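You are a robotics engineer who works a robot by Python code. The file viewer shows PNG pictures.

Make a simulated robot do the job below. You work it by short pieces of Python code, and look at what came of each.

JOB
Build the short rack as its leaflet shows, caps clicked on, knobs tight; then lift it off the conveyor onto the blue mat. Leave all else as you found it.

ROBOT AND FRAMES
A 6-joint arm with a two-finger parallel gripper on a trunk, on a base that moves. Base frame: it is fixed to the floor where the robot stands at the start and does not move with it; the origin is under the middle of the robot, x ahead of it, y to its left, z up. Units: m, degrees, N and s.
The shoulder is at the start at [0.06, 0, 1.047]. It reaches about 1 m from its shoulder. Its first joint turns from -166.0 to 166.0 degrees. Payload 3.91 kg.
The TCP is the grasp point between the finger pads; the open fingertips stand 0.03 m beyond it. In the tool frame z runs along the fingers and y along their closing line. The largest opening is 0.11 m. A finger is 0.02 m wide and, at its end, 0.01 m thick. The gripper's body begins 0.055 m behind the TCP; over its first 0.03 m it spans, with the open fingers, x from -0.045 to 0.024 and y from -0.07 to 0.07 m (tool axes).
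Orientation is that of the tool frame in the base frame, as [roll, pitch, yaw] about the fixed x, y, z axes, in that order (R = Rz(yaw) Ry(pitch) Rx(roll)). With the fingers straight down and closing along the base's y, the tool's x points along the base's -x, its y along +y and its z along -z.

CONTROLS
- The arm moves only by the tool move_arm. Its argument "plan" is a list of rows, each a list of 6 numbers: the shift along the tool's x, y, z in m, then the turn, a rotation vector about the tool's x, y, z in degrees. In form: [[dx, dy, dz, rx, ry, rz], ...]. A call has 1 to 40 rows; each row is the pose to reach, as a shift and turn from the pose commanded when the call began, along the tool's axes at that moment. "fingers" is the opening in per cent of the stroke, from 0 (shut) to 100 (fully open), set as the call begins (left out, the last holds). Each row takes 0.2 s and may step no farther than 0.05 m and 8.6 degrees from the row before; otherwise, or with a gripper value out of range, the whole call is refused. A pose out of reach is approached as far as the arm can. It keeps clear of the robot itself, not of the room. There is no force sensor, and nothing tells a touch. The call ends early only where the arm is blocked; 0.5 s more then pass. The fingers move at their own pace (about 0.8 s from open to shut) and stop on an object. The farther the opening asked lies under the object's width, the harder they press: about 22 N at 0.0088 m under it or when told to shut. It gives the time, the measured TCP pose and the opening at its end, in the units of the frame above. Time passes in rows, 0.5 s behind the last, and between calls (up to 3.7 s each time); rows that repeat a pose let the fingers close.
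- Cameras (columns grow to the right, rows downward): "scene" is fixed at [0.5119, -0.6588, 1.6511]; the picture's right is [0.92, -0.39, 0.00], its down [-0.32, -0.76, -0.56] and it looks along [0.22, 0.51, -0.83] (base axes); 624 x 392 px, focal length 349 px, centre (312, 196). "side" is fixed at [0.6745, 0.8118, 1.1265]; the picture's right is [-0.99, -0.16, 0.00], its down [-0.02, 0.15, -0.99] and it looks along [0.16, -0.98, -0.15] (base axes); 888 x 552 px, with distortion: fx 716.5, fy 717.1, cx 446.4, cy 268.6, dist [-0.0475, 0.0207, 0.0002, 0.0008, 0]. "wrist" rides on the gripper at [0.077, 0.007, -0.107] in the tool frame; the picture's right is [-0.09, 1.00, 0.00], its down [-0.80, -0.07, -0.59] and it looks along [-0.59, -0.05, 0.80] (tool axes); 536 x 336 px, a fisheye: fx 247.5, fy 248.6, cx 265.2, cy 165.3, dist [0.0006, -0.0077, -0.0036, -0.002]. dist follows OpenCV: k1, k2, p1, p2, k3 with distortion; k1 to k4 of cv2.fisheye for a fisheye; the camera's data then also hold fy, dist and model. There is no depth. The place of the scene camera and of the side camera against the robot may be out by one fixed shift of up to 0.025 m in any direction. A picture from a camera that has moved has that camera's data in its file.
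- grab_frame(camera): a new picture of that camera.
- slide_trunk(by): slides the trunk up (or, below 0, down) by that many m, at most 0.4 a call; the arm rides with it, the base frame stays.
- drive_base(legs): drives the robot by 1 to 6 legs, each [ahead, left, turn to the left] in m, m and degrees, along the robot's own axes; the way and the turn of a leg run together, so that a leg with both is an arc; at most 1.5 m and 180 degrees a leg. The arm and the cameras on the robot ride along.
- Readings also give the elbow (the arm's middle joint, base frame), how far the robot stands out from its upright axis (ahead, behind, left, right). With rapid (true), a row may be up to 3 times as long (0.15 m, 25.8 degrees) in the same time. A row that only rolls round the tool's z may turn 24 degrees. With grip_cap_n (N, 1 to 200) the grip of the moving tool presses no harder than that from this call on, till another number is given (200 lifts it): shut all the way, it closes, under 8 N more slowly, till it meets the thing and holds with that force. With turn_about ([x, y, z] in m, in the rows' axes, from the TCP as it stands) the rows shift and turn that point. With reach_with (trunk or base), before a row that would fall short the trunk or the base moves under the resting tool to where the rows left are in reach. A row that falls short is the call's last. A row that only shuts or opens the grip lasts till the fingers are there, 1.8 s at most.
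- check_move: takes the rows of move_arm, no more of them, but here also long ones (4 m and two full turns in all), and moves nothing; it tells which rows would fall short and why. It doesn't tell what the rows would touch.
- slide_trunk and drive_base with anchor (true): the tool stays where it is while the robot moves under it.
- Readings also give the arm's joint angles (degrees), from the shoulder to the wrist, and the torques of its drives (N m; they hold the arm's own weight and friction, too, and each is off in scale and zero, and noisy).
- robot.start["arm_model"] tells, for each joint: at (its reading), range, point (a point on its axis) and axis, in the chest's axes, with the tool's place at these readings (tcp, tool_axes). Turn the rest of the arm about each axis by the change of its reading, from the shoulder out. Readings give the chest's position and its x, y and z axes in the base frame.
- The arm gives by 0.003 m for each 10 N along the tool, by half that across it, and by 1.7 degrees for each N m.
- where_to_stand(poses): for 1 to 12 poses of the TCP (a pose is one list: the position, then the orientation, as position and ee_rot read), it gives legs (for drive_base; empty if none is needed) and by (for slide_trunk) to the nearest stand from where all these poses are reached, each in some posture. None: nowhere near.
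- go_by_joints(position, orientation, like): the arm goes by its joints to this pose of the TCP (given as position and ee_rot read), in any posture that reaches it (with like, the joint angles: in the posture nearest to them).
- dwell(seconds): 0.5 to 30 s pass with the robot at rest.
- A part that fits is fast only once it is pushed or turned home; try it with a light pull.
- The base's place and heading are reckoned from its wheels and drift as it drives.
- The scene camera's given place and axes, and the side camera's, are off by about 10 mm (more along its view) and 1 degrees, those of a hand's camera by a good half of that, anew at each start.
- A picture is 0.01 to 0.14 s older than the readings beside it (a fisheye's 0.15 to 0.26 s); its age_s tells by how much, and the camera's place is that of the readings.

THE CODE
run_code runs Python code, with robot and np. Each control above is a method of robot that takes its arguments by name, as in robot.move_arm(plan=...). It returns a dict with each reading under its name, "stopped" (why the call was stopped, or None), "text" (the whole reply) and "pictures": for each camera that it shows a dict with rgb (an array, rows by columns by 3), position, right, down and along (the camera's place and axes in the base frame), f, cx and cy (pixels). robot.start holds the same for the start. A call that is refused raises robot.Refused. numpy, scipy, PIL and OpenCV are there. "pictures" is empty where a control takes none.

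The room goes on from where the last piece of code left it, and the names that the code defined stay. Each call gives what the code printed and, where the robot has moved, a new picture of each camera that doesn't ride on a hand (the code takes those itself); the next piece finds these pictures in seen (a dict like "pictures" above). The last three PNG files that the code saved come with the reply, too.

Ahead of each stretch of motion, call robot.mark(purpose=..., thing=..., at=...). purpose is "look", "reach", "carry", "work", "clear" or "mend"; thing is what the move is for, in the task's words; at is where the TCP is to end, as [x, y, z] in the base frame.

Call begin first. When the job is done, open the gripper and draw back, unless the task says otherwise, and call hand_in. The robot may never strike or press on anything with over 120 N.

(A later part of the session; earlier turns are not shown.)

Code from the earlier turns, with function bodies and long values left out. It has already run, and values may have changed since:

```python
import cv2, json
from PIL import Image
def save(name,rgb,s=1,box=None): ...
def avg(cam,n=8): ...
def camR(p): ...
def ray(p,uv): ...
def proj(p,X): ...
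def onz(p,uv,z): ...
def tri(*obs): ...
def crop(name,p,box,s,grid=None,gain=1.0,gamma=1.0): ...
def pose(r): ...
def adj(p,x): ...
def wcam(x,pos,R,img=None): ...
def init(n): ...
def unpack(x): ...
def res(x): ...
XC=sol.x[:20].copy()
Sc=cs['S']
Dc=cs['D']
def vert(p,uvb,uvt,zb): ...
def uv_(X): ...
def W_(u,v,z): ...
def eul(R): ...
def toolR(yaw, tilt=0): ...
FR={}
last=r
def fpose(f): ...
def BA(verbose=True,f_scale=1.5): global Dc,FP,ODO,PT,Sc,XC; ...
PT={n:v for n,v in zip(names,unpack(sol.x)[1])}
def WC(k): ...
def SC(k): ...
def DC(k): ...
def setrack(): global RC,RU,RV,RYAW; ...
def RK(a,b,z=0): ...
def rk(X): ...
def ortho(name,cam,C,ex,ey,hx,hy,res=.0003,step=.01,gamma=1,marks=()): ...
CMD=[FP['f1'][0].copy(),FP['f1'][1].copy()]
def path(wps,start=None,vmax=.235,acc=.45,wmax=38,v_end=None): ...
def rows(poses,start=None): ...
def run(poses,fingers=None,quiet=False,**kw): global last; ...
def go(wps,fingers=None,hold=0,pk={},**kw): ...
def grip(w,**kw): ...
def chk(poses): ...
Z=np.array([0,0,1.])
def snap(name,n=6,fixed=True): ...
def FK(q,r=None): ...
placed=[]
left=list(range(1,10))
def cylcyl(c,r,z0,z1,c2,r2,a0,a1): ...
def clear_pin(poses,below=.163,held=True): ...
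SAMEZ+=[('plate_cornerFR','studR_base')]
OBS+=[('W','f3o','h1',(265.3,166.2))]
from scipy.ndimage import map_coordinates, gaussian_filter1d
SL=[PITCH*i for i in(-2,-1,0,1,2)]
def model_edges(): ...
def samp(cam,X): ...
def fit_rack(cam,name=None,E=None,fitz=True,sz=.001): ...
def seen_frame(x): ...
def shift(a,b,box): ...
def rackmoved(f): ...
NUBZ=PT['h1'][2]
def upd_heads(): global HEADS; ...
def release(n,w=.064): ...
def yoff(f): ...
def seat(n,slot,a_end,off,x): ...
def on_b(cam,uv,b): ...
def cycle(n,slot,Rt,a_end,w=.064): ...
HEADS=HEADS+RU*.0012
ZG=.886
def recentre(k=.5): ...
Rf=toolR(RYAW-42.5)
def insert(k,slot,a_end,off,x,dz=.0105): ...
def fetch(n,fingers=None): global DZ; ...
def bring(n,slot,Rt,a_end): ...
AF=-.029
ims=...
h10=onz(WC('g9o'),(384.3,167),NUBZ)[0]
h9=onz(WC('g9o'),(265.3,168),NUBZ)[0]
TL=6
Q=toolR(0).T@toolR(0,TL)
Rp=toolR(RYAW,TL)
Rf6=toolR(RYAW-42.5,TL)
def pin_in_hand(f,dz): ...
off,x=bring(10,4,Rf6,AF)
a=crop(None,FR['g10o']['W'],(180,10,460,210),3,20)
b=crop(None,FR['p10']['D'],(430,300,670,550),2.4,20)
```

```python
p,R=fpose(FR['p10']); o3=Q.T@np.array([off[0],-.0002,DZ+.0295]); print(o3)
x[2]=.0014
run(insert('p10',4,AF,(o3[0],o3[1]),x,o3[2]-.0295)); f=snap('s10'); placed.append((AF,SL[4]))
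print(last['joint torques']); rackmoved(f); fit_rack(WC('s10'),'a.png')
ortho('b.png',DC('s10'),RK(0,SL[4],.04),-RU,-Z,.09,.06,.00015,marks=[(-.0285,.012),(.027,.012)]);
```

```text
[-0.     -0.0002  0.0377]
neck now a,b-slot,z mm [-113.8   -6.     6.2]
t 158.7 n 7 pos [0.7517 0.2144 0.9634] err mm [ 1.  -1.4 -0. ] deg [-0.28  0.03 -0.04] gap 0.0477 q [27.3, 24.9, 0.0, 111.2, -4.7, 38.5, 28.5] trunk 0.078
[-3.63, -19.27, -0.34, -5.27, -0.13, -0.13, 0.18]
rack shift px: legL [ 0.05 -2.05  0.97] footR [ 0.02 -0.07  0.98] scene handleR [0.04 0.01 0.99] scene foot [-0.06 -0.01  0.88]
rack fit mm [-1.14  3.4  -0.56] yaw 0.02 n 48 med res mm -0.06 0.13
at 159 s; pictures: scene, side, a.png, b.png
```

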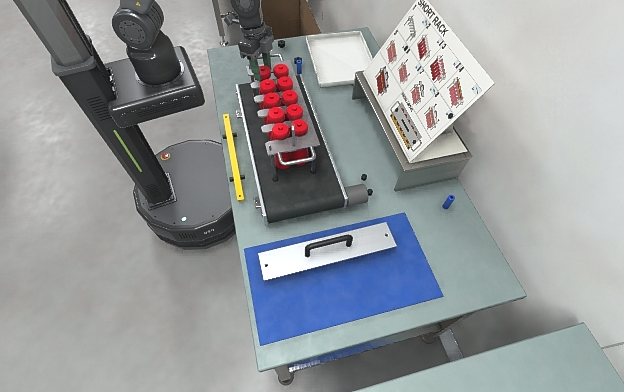

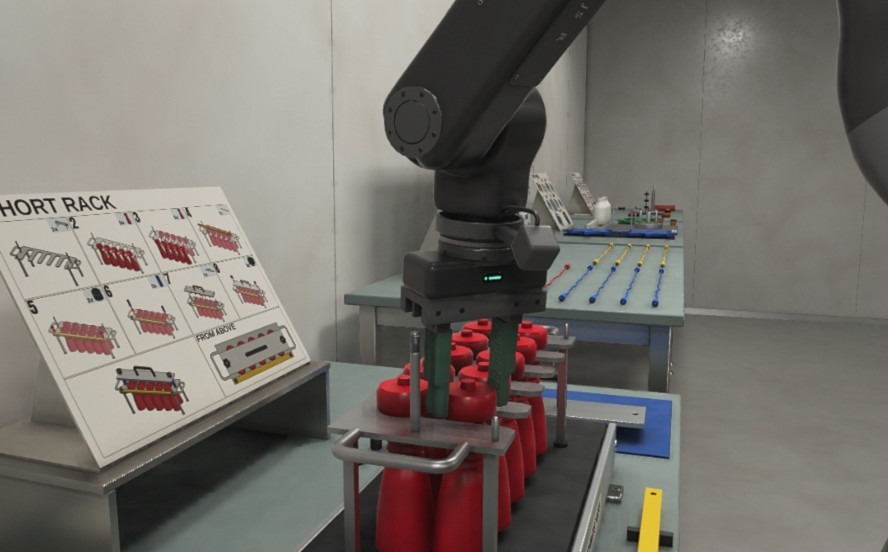

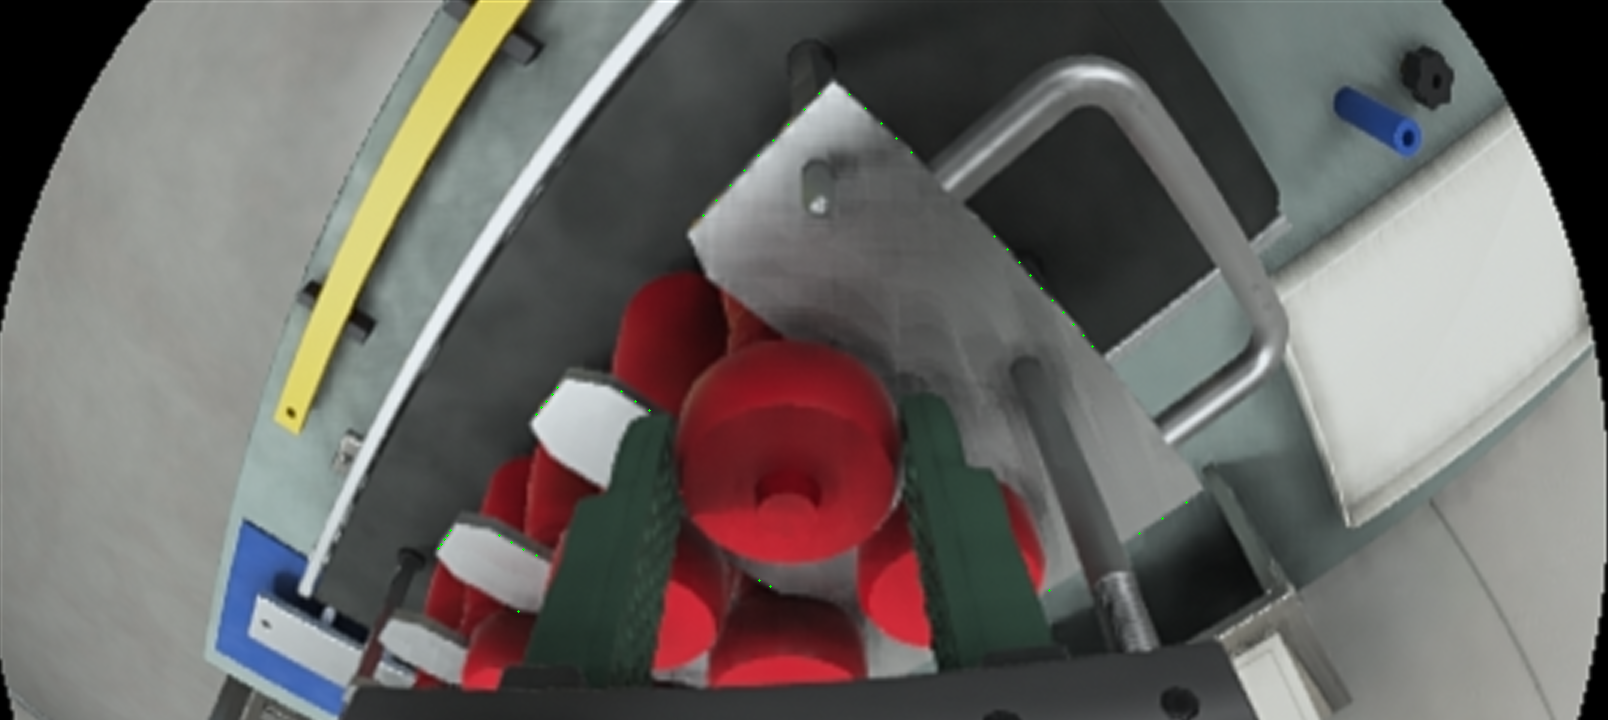

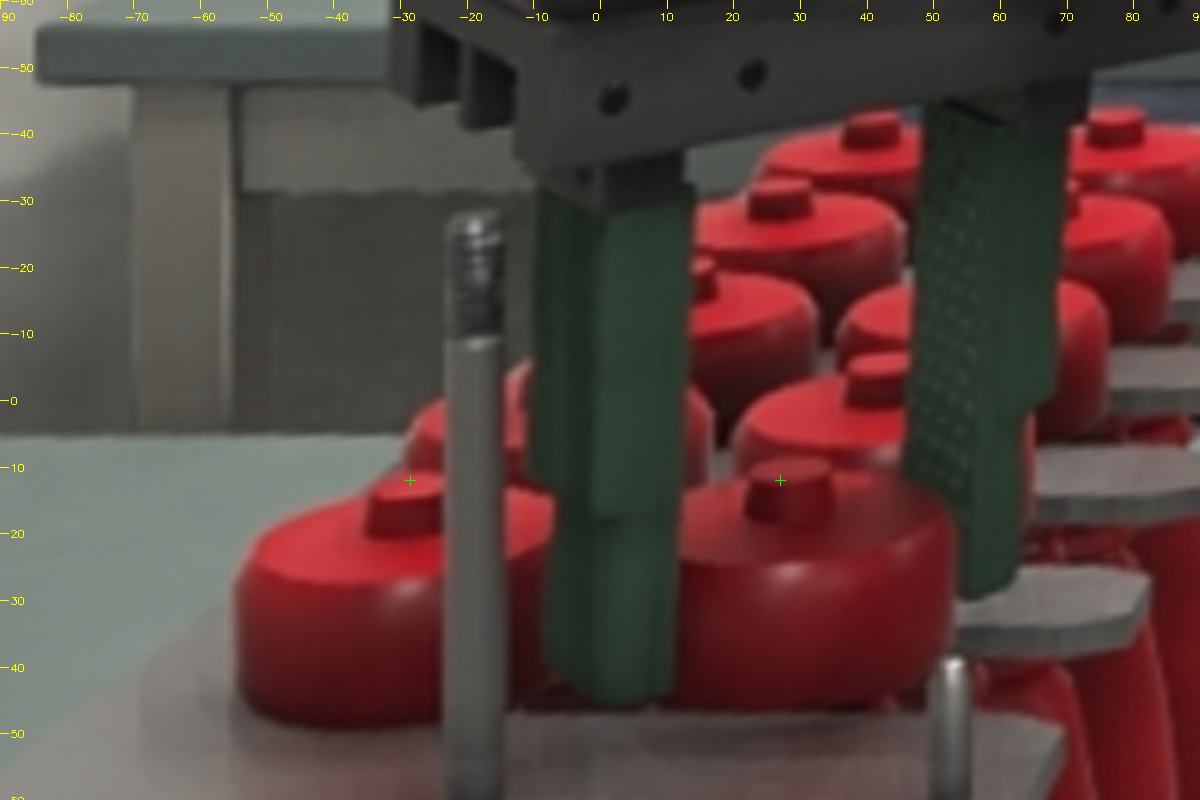

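```python
def blob(cam,X,r=4,dark=True,thr=.5):
    uv=proj(cam,X)[0]; g=np.asarray(cam['rgb'],float).mean(2)
    for it in range(3):
        i,j=int(round(uv[1])),int(round(uv[0])); rr=r+(3 if it==0 else 0)
        if i<rr or j<rr: return None
        w=g[i-rr:i+rr+1,j-rr:j+rr+1]
        if it==0:
            from scipy.ndimage import gaussian_filter
            d=gaussian_filter(w,1)-gaussian_filter(w,2.5); k=np.unravel_index(d[2:-2,2:-2].argmin(),d[2:-2,2:-2].shape); uv=np.array([j-rr+2+k[1],i-rr+2+k[0]],float); continue
        yy,xx=np.mgrid[i-rr:i+rr+1,j-rr:j+rr+1]; m=np.hypot(xx-uv[0],yy-uv[1])<=r
        bg=np.percentile(w[m],75); ww=np.clip(bg-w-.25*(bg-w[m].min()),0,None)*m
        uv=np.array([(ww*xx).sum(),(ww*yy).sum()])/ww.sum()
    return uv
tiles=[];cand=[]
for k in['f5']+['p%d'%i for i in range(2,11)]+['s%d'%i for i in range(2,11)]:
    c=WC(k)
    for n,r in(('barhole_R',3),('platehole',3)):
        uv=blob(c,PT[n],r)
        if uv is None: continue
        e=uv-proj(c,PT[n])[0]; cand.append((k,n,uv))
        x0,y0=int(uv[0])-10,int(uv[1])-10; im=crop(None,c,(x0,y0,x0+20,y0+20),7); cv2.drawMarker(im,(int((uv[0]-x0)*7),int((uv[1]-y0)*7)),(255,0,0),0,8); cv2.putText(im,'%d %s %.1f %.1f'%(len(cand)-1,k,*e),(2,12),0,.4,(255,0,255),1); tiles.append(im)
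while len(tiles)%10: tiles.append(tiles[0]*0)
Image.fromarray(np.vstack([np.hstack(tiles[i:i+10]) for i in range(0,len(tiles),10)])).save('a.png')
BC=(PT['barhole_L']+PT['barhole_R'])/2; BV=PT['barhole_L']-PT['barhole_R']; print(np.linalg.norm(BV),np.degrees(np.arctan2(-BV[0],BV[1]))); BV/=np.linalg.norm(BV); BU=np.array([BV[1],-BV[0],0])
Image.fromarray(np.vstack([ortho(None,WC(k),BC,BV,BU,.2,.035,.00025)[0] for k in('f4','p3','p10','f0')])).save('b.png')
ortho('c.png',DC('f1'),BC-BV*.17,-BU,-Z,.04,.04,.0001);
```

```text
0.34835227859625995 -9.120530844293022
at 159 s; pictures: a.png, b.png, c.png
```

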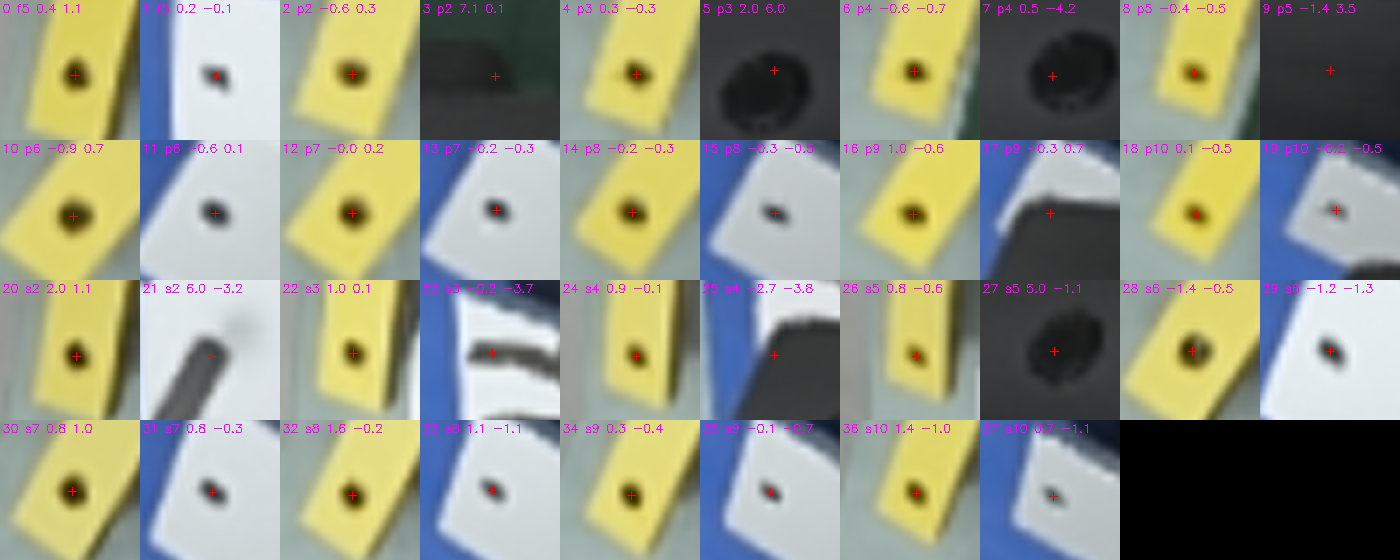

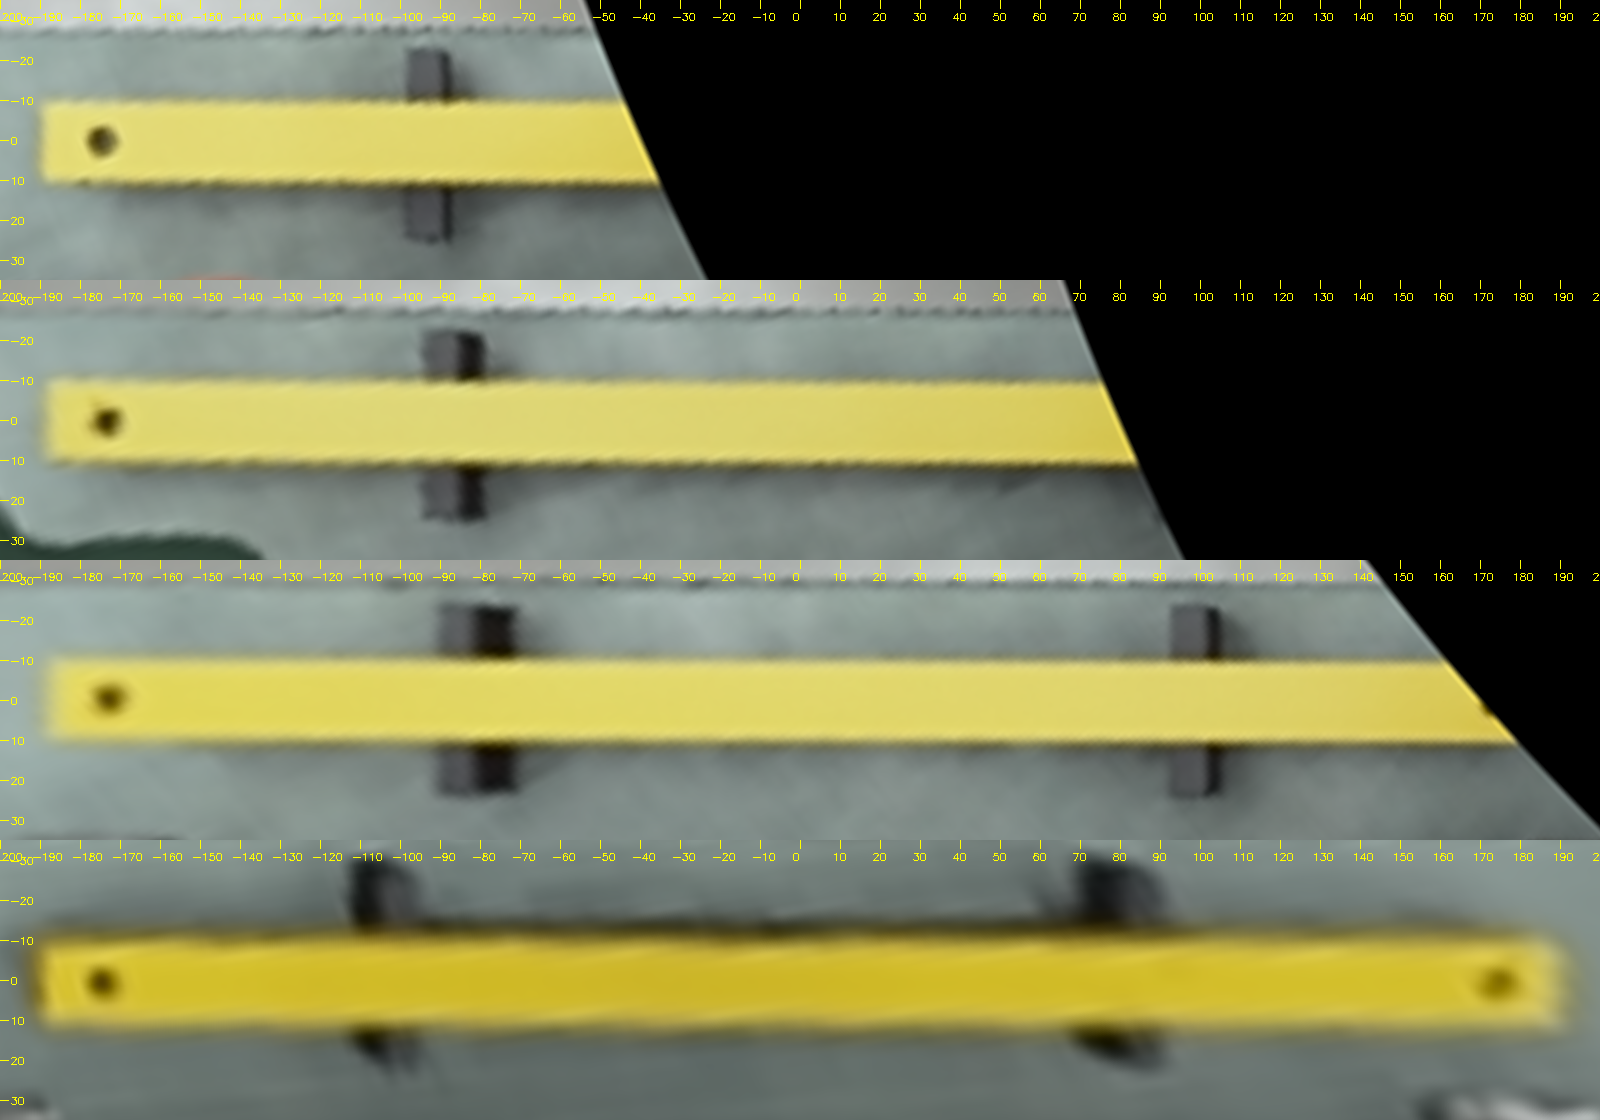

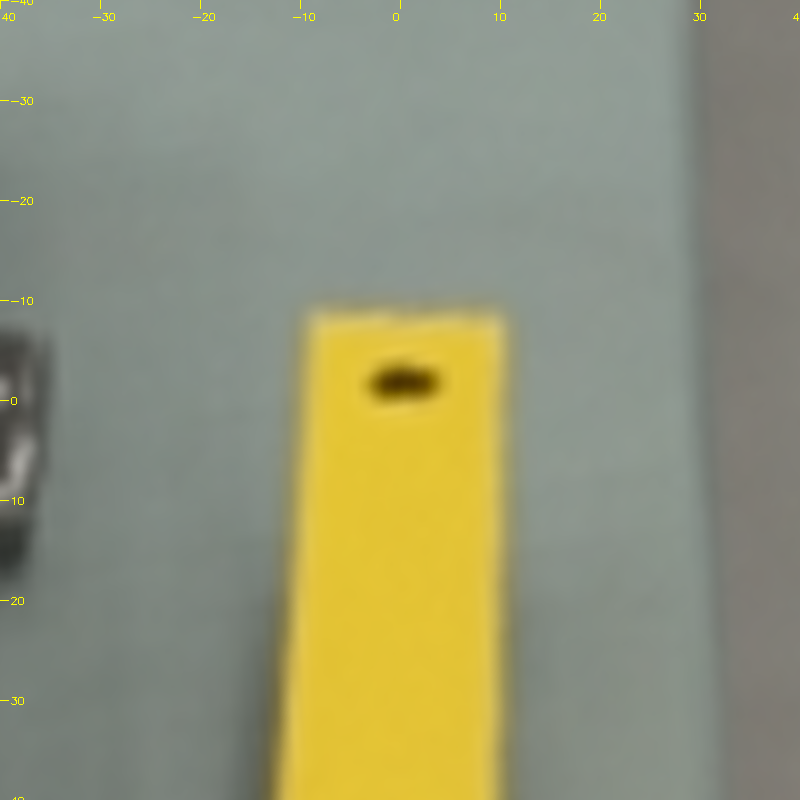

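```python
good=[0,1,2,4,6,8,10,11,12,13,14,15,16,18,19,20,22,24,26,28,29,30,31,32,33,34,35,36,37]
OBS+=[('W',cand[i][0],cand[i][1],tuple(cand[i][2])) for i in good]
man={'s10':dict(pinL_top=(818,205),studL_base=(1025,372),plate_cornerFL=(833,81),sleeveL_top=(1407,137),knob2=(1437,79),mat_c=(245,520)),
'p10':dict(pinL_top=(1104,431),studL_base=(1191,518),plate_cornerFL=(1103,318),sleeveL_top=(1446,249),mat_c=(333,563),knob2=(1470,188)),
's5':dict(studL_top=(757,376),studL_base=(779,192),pinL_top=(446,95),plate_cornerBL=(1094,281),mat_c=(328,645)),
's9':dict(studL_top=(1483,361),studL_base=(1228,186),sleeveL_top=(1459,100),mat_c=(255,513)),
'f5':dict(pinR_top=(368,491),pinR_base=(397,450),plate_cornerBR=(828,643),mat_c=(328,408),cap1=(1051,466)),
's6':dict(pinR_top=(514,506),pinR_base=(535,463),plate_cornerFR=(477,473),studR_base=(735,592),mat_c=(328,326),mat_c2=(238,571)),
's4':dict(plate_cornerBL=(1240,48),mat_c=(323,603)),'s8':dict(mat_c=(280,459),mat_c2=(226,637)),'s2':dict(mat_c=(328,486),pinR_top=(365,645))}
for k,d in man.items():
    for n,uv in d.items():
        if n!='cap1': OBS.append(('W',k,n,(uv[0]/3,uv[1]/3)))
OBS+=[('W','f1','knob2',(397,122.8)),('D','f0','plate_cornerBL',(327.5,426.5))]
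SAMEZ+=[('plate_cornerBL','studL_base')]
import time; t0=time.time(); BA(False); print(time.time()-t0); setrack(); print(RC,RYAW)
for n in PT: 
    if n[0]!='h': print(n,PT[n],rk(PT[n]))
for a,b in(('studL_top','studR_top'),('pinL_top','pinR_top'),('barhole_L','barhole_R'),('platehole','platehole2')): print(a,np.linalg.norm(PT[a]-PT[b]))
bad=[(c,k,n,(proj(WC(k) if c=='W' else Sc if c=='S' else Dc,PT[n])[0]-uv).round(1)) for c,k,n,uv in OBS]; print([b for b in bad if abs(b[3]).max()>.9])
```

```text
cost 93.82672202678654 XC [ 0.0032 -0.0269  0.0032 -0.0248 -0.0062 -0.0131  0.0064 -0.0263  0.0043
 -0.0122  0.0015 -0.0037  0.0111  0.0031 -0.0001  0.0009 -0.0073 -0.0029
 -0.0002  0.0002] sdW [0.0004 0.0003 0.0011 0.0013 0.0016 0.0017] odo {0: array([-0.0024, -0.0056, -0.003 ])}
f0 [-0.     -0.     -0.0004  0.001   0.0004  0.    ]
f1 [-0.0005  0.0012 -0.0001  0.0009 -0.003   0.0004]
f2 [ 0.0008 -0.0001 -0.001  -0.0007  0.0001  0.0002]
f3o [-0.0005 -0.0003 -0.0002 -0.      0.     -0.    ]
f4 [ 0.0004  0.0004 -0.0005 -0.0002 -0.0003  0.0009]
f5 [ 0.0001  0.0004  0.0002 -0.0001 -0.0004  0.0003]
p10 [ 0.0009 -0.0005 -0.      0.0009  0.0013 -0.0003]
p2 [ 0.0003  0.0002 -0.0001  0.0002 -0.0004  0.0001]
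p3 [-0.0001 -0.0001  0.0001 -0.0002  0.0002 -0.0001]
p4 [ 0.0005 -0.0001  0.     -0.0002 -0.0005  0.0005]
p5 [ 0.0003 -0.     -0.      0.0001 -0.0004  0.0004]
p6 [ 0.0001  0.0004 -0.0002  0.0007 -0.0002 -0.0001]
p7 [-0.0001  0.0001 -0.      0.0002  0.0001 -0.    ]
p8 [ 0.0001  0.     -0.0001  0.0002 -0.0002  0.0002]
p9 [-0.0004 -0.0002  0.0001 -0.0004  0.0005 -0.0003]
s10 [-0.0004 -0.0004  0.0008 -0.0005  0.     -0.0007]
s2 [-0.0016  0.0002  0.0008  0.0007  0.0005 -0.0013]
s3 [-0.0001  0.      0.     -0.      0.0002 -0.0001]
s4 [-0.0001 -0.0001 -0.0001  0.0002  0.0001 -0.0005]
s5 [-0.0002 -0.0002  0.0006  0.0005  0.0003  0.0003]
s6 [ 0.0021 -0.0002 -0.0003 -0.0005 -0.0003  0.0008]
s7 [-0.0006  0.0002  0.0001 -0.      0.0006 -0.0006]
s8 [-0.0007 -0.0003  0.0004 -0.0018  0.0014 -0.0002]
s9 [ 0.0003 -0.0001 -0.0002 -0.0003 -0.0003  0.0004]
13.595450401306152
[0.7615 0.0801 0.9257] -9.19150753620314
barhole_L [0.6142 0.2798 0.7405] [-0.1773  0.1736 -0.1852]
barhole_R [ 0.5587 -0.0657  0.7405] [-0.1769 -0.1763 -0.1852]
footFR [ 0.6723 -0.0813  0.7891] [-0.0623 -0.1736 -0.1366]
mat_c [ 0.516  -0.2304  0.7211] [-0.1928 -0.3457 -0.2046]
mat_c2 [ 0.4727 -0.4966  0.7213] [-0.193  -0.6155 -0.2045]
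mat_c3 [ 1.0091 -0.3107  0.7211] [ 0.3068 -0.3463 -0.2046]
mat_c4 [ 0.9654 -0.577   0.7211] [ 0.3063 -0.6161 -0.2046]
pinL_base [0.7252 0.2628 0.9257] [-0.065   0.1745 -0.    ]
pinL_top [0.7252 0.2629 0.9442] [-0.0651  0.1746  0.0185]
pinR_base [ 0.6695 -0.0823  0.9259] [-0.0649 -0.175   0.0002]
pinR_top [ 0.6696 -0.0821  0.944 ] [-0.0648 -0.1748  0.0183]
pl_c1 [ 0.5472 -0.2751  0.7543] [-0.1548 -0.3849 -0.1714]
pl_c2 [ 0.5354 -0.3543  0.7545] [-0.1538 -0.465  -0.1712]
plate_cornerBR [ 0.8    -0.1175  0.9257] [ 0.0695 -0.189   0.    ]
platehole [ 0.5557 -0.3172  0.7545] [-0.1397 -0.4251 -0.1713]
platehole2 [ 0.9025 -0.3672  0.7545] [ 0.2106 -0.4191 -0.1713]
studL_base [0.7895 0.2525 0.9257] [ 0.0001  0.1746 -0.0001]
studL_top [0.7893 0.2523 1.0052] [-0.0001  0.1744  0.0795]
studR_base [ 0.7335 -0.0922  0.9258] [-0.0001 -0.1746  0.0001]
studR_top [ 0.7334 -0.0922  1.005 ] [-0.0002 -0.1745  0.0793]
table_FL [0.6563 0.7306 0.718 ] [-0.2078  0.6253 -0.2077]
table_c [ 0.4506 -0.5461  0.718 ] [-0.2069 -0.6678 -0.2077]
knob1 [0.9616 0.6251 0.7393] [ 0.1105  0.5699 -0.1864]
plate_cornerFL [0.7176 0.2792 0.9254] [-0.0752  0.1895 -0.0003]
sleeveL_top [0.9621 0.4291 0.7752] [ 0.1423  0.3766 -0.1505]
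plate_cornerFR [ 0.6572 -0.0949  0.9258] [-0.0751 -0.1894  0.0001]
knob2 [0.9816 0.4844 0.7422] [ 0.1527  0.4343 -0.1835]
plate_cornerBL [0.8604 0.2559 0.9255] [ 0.0696  0.1893 -0.0002]
studL_top 0.34898800356581183
pinL_top 0.34947843529971123
barhole_L 0.34992557889177944
platehole 0.350413090048861
[('W', 'f1', 'h1', array([0.5, 1.4])), ('W', 'p10', 'studL_base', array([-1.1, -1.4])), ('W', 'p10', 'plate_cornerFL', array([1. , 1.4]))]
at 159 s; pictures: none, as the robot has not moved
```

```python
PITCH=.063; SL=[PITCH*i for i in(-2,-1,0,1,2)]; HW=.0177
def model_edges():
    E=[]
    for b in SL:
        for a in np.arange(-.062,.028,.003): E+=[(a,b-HW,0,1),(a,b+HW,0,-1)]
        for t in np.radians(np.arange(-75,76,15)): E.append((.029+HW*np.cos(t),b+HW*np.sin(t),-np.cos(t),-np.sin(t)))
    for b in np.array(SL[:-1])+PITCH/2:
        for d in(-.005,-.0025,0,.0025,.005): E.append((-.075,b+d,-1,0))
    for s in(-1,1):
        for b in np.arange(.153,.188,.003): E.append((-.075,s*b,-1,0))
        for a in list(np.arange(-.072,-.052,.003))+list(np.arange(-.03,.032,.003))+list(np.arange(.054,.068,.003)): E.append((a,s*.1897,0,s))
    for b in np.arange(-.186,.187,.006): E.append((.070,b,1,0))
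    return np.array(E)
EDG=model_edges()
for k in('f1','f4','f5','s2','s4','s5','s6','s10'): fit_rack(WC(k))
BC=(PT['barhole_L']+PT['barhole_R'])/2; BV=PT['barhole_L']-PT['barhole_R']; BV[2]=0; BV/=np.linalg.norm(BV); BU=np.array([BV[1],-BV[0],0]); BYAW=np.degrees(np.arctan2(BU[1],BU[0])); print(BYAW)
Rbar=toolR(BYAW-90); G=BC-BV*.0315; G[2]=.764
release(10,.058); recentre(.5)
c=CMD[0].copy()
ps=path([(c+Z*.065,CMD[1],.035),(G+BU*.0+BV*.02+Z*(1.03-G[2]),Rbar,.07),(G+Z*.105,Rbar)])
print(len(ps),chk(ps),[ (rk(p)*1e3).round().tolist() for p,_ in ps])
robot.mark(purpose='reach',thing='yellow bar',at=G.round(4).tolist())
run(ps); f=snap('b1')
crop('a.png',f['W'],(100,0,460,240),4,20)
ortho('b.png',WC('b1'),BC,BV,BU,.2,.035,.00025,marks=[(-.175,0,.00375)]);
```

```text
rack fit mm [ 0.44 -0.47 -1.35] yaw 0.04 n 449 med res mm 0.1 0.3
rack fit mm [-0.06  0.45  0.12] yaw 0.04 n 240 med res mm -0.11 0.19
rack fit mm [-0.33 -0.2   0.1 ] yaw -0.07 n 129 med res mm 0.0 0.1
rack fit mm [ 0.46 -0.77 -0.59] yaw -0.18 n 148 med res mm -0.01 0.1
rack fit mm [-0.09 -0.54 -0.64] yaw -0.13 n 143 med res mm -0.0 0.11
rack fit mm [-0.15 -0.27 -0.15] yaw -0.04 n 136 med res mm 0.1 0.19
rack fit mm [-0.42  0.7   0.22] yaw -0.03 n 76 med res mm -0.01 0.1
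rack fit mm [-0.28  0.17 -0.24] yaw -0.07 n 65 med res mm -0.1 0.11
-9.136400760482632
14 every row is in reach [[-32.0, 133.0, 50.0], [-33.0, 132.0, 80.0], [-47.0, 118.0, 101.0], [-66.0, 99.0, 103.0], [-88.0, 76.0, 103.0], [-111.0, 54.0, 104.0], [-133.0, 31.0, 104.0], [-151.0, 12.0, 99.0], [-165.0, -3.0, 86.0], [-177.0, -20.0, 45.0], [-177.0, -26.0, 2.0], [-177.0, -29.0, -29.0], [-177.0, -32.0, -49.0], [-177.0, -33.0, -57.0]]
t 162.8 n 14 pos [0.5805 0.0752 0.8696] err mm [-1.  -0.8  0.6] deg [ 0.03  0.2  -0.06] gap 0.0577 q [62.1, 40.4, 0.0, 107.7, -0.5, 31.9, 38.1] trunk 0.078
at 163 s; pictures: scene, side, a.png, b.png
```

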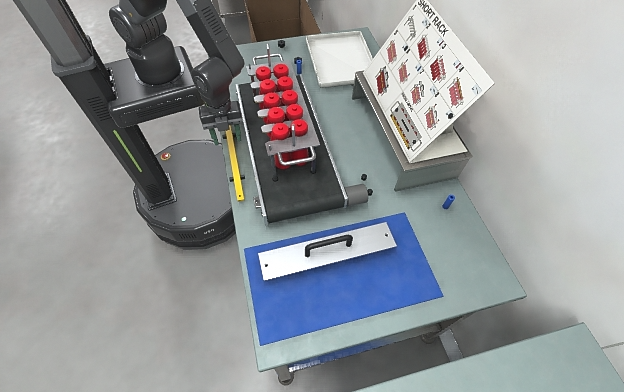

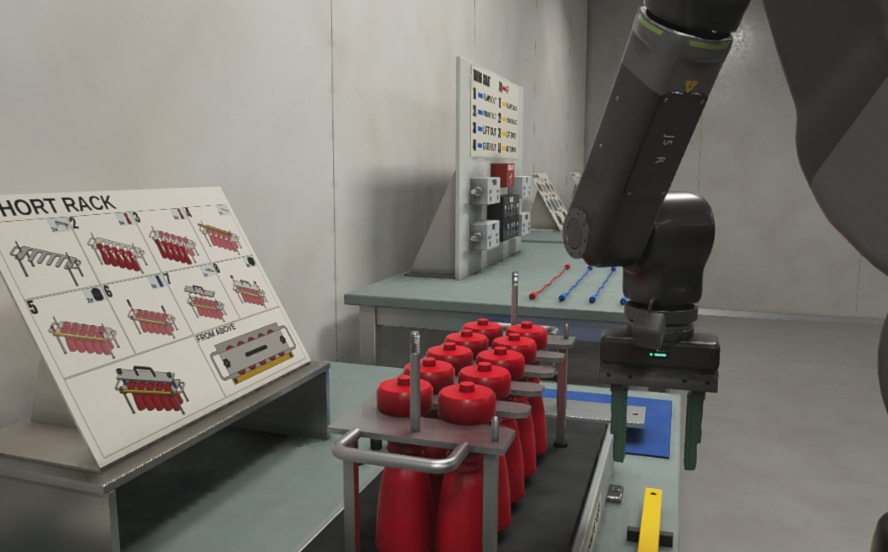

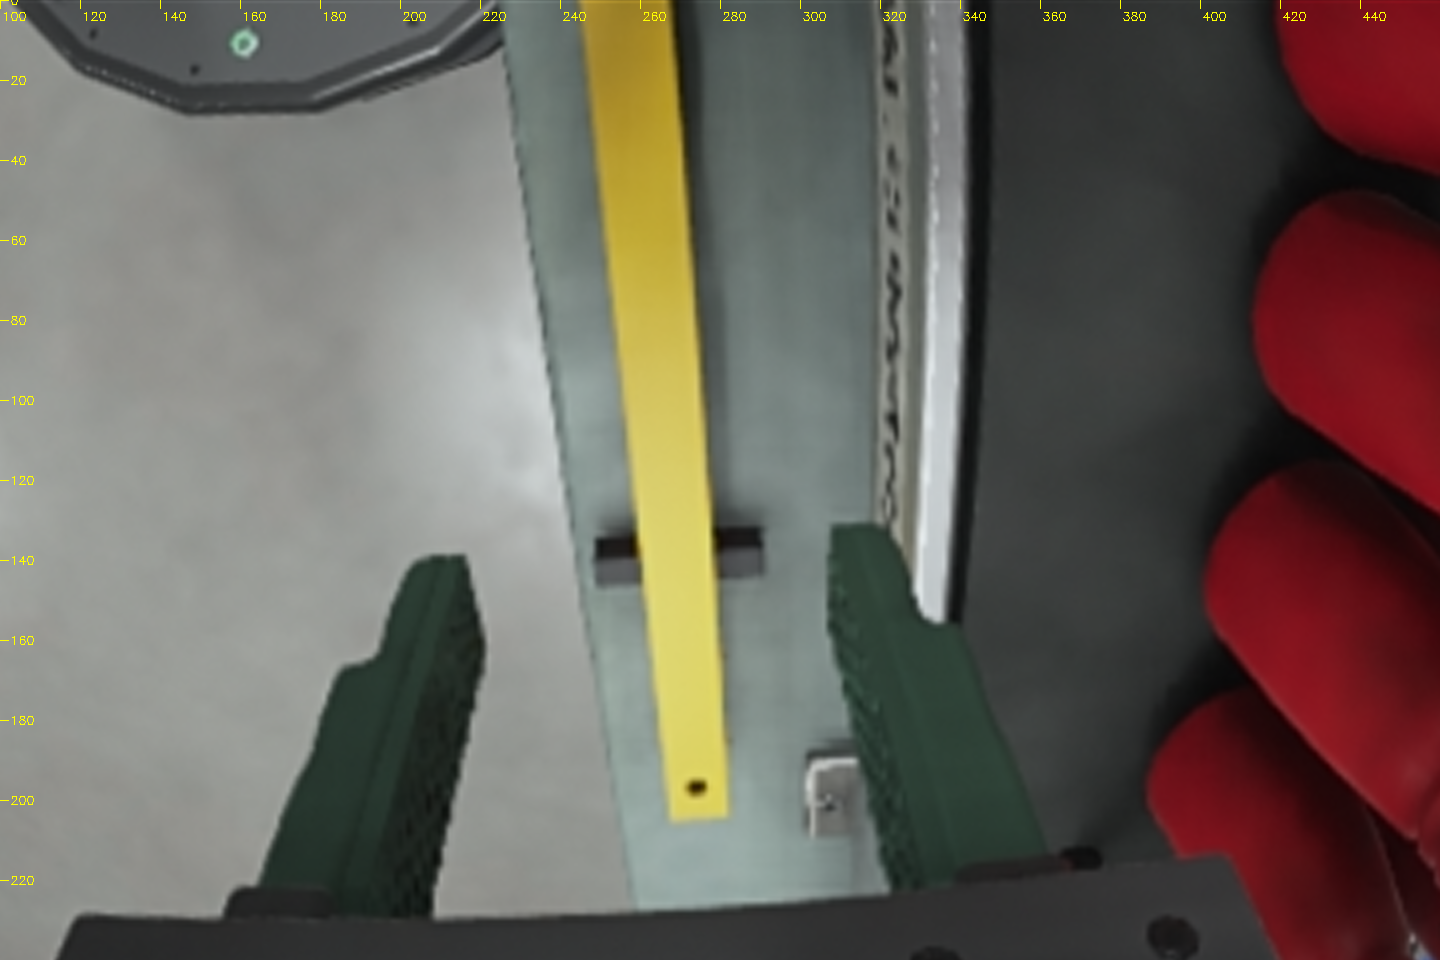

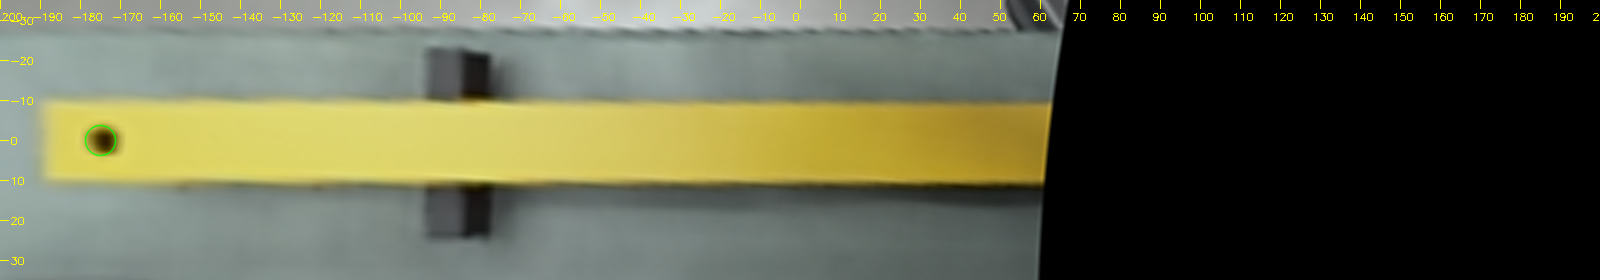

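```python
recentre(.5)
G[2]=.7635
go([(G+Z*.025,Rbar,0),(G,Rbar,0,.05)],.038); f=snap('b2')
crop('a.png',f['W'],(160,0,380,240),4,20)
ortho('b.png',WC('b2'),BC,BV,BU,.2,.035,.00025,marks=[(-.175,0,.00375)]);
p,R=fpose(f); print((p-BC)@BU,(p-BC)@BV,(p-BC)[2])
crop('c.png',f['D'],(580,420,740,552),7,20);
```

```text
t 164.5 n 7 pos [0.581  0.0757 0.7627] err mm [-0.5 -0.3 -0.8] deg [ 0.05  0.3  -0.06] gap 0.038 q [62.0, 56.3, 0.0, 106.7, -0.8, 17.2, 38.6] trunk 0.078
-0.00043770507041772854 -0.03183827481387808 0.022988617818058943
at 165 s; pictures: scene, side, a.png, b.png, c.png
```

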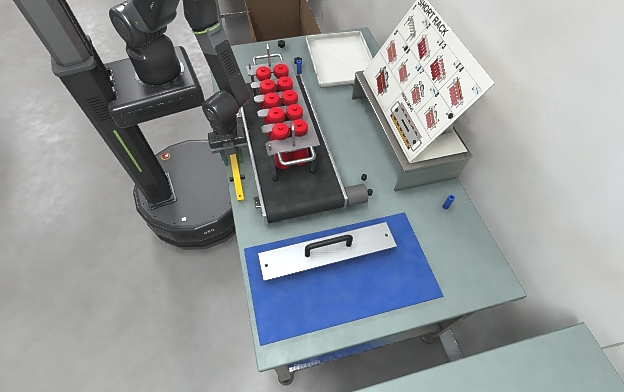

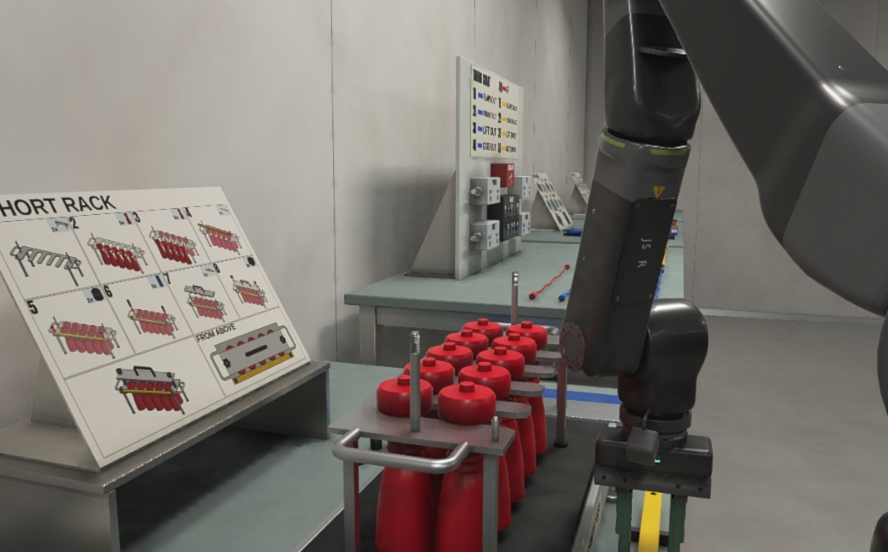

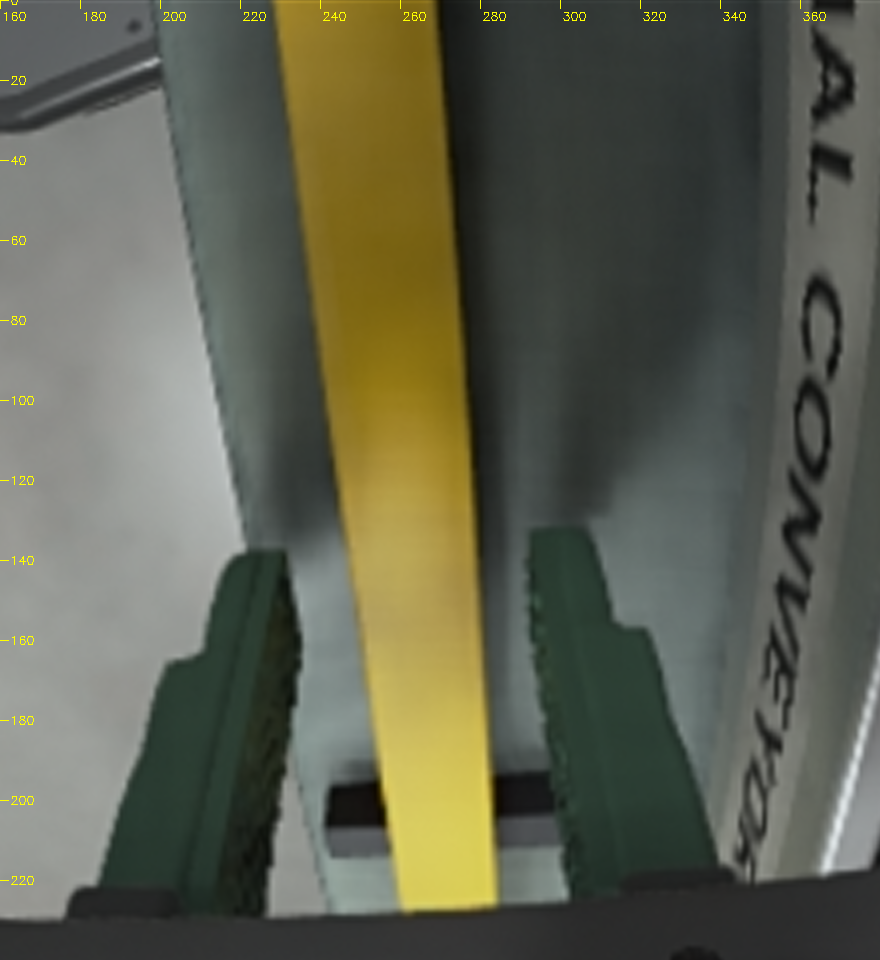

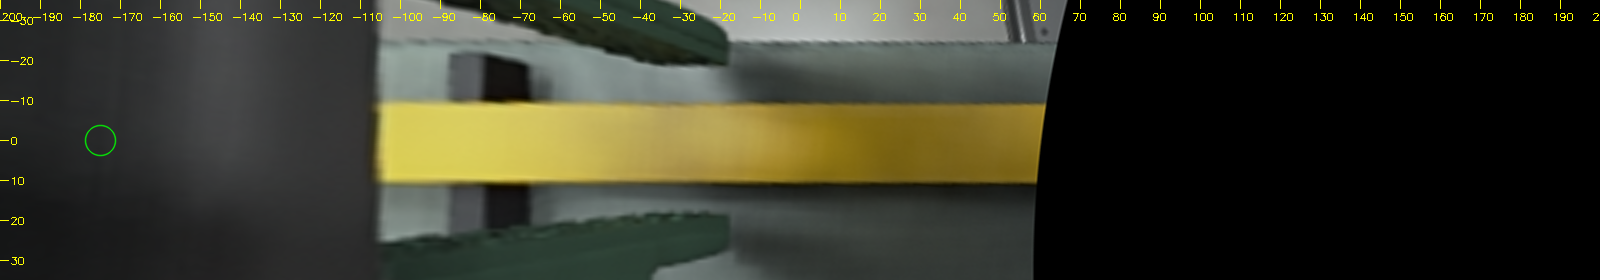

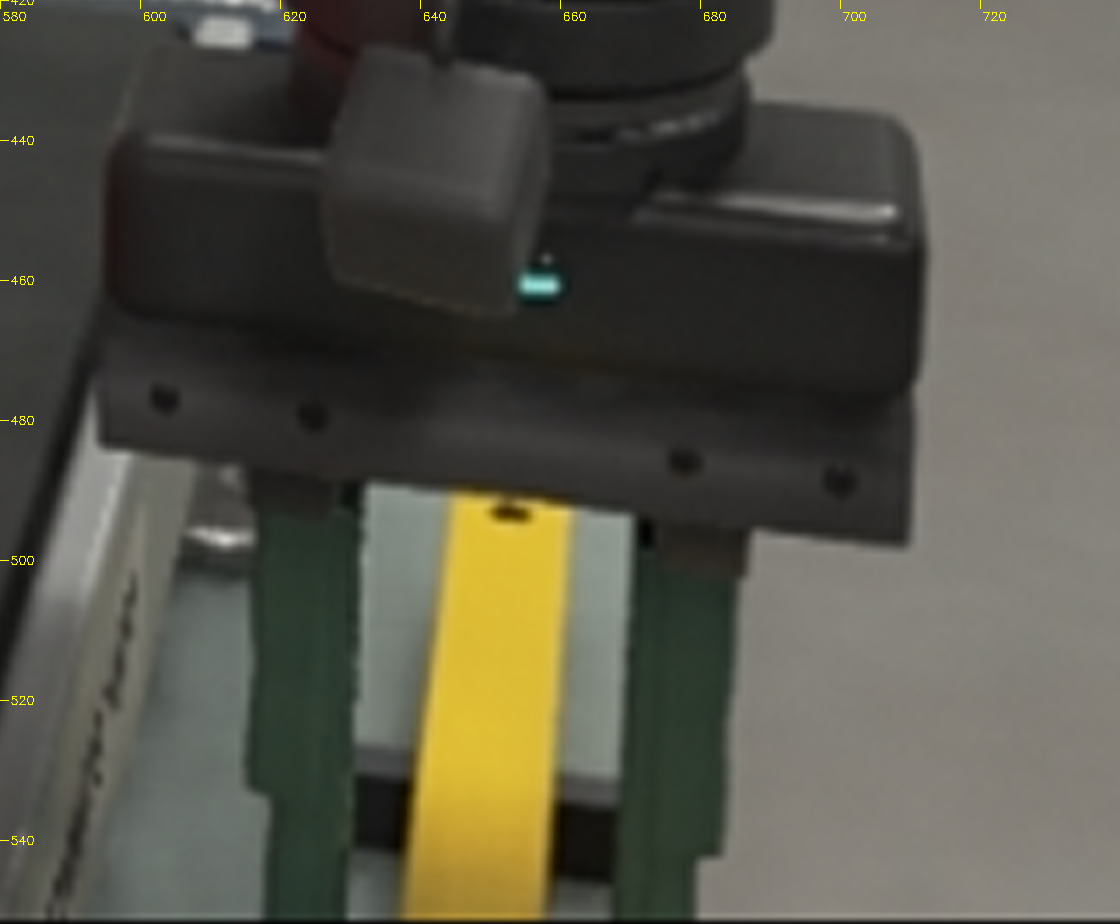

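```python
r=grip(0); f=snap('b3'); assert .016<r['finger_gap']<.023
BOFF=-.0322
Rbar2=toolR(RYAW-90); c=CMD[0].copy()
T=RK(-.065,BOFF,.0185+.010+.0235+.008)   # bar's underside 8 mm above the pin tips
ps=path([(c+Z*(T[2]+.012-c[2]),Rbar2,.05),(T+Z*.012,Rbar2,.01),(T,Rbar2,0,.05)],vmax=.2)
print(len(ps),chk(ps),[ (rk(p)*1e3).round().tolist() for p,_ in ps])
robot.mark(purpose='carry',thing='yellow bar',at=RK(-.065,BOFF,.0335).round(4).tolist())
run(ps); f=snap('b4')
fit_rack(WC('b4'),'a.png')
crop('b.png',f['D'],(440,270,620,470),6,10);
crop('c.png',f['S'],(235,50,315,170),9,10);
```

```text
t 165.3 n 1 pos [0.5807 0.0762 0.7625] err mm [-0.8  0.2 -1. ] deg [ 0.05  0.3  -0.06] gap 0.0189 q [62.0, 56.3, 0.0, 106.7, -0.8, 17.1, 38.5] trunk 0.078
12 every row is in reach [[-177.0, -33.0, -150.0], [-177.0, -33.0, -122.0], [-177.0, -33.0, -83.0], [-177.0, -33.0, -45.0], [-177.0, -33.0, -7.0], [-177.0, -33.0, 32.0], [-159.0, -33.0, 64.0], [-122.0, -33.0, 72.0], [-92.0, -32.0, 72.0], [-74.0, -32.0, 72.0], [-66.0, -32.0, 67.0], [-65.0, -32.0, 60.0]]
t 168.2 n 12 pos [0.692  0.0587 0.9854] err mm [-0.2 -0.  -0.3] deg [-0.08  0.11 -0.11] gap 0.0189 q [50.8, 32.0, 0.0, 92.8, -0.2, 55.1, 49.2] trunk 0.078
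rack fit mm [ 0.5  -1.02  0.  ] yaw -0.03 n 36 med res mm -0.09 0.24
at 168 s; pictures: scene, side, a.png, b.png, c.png
```

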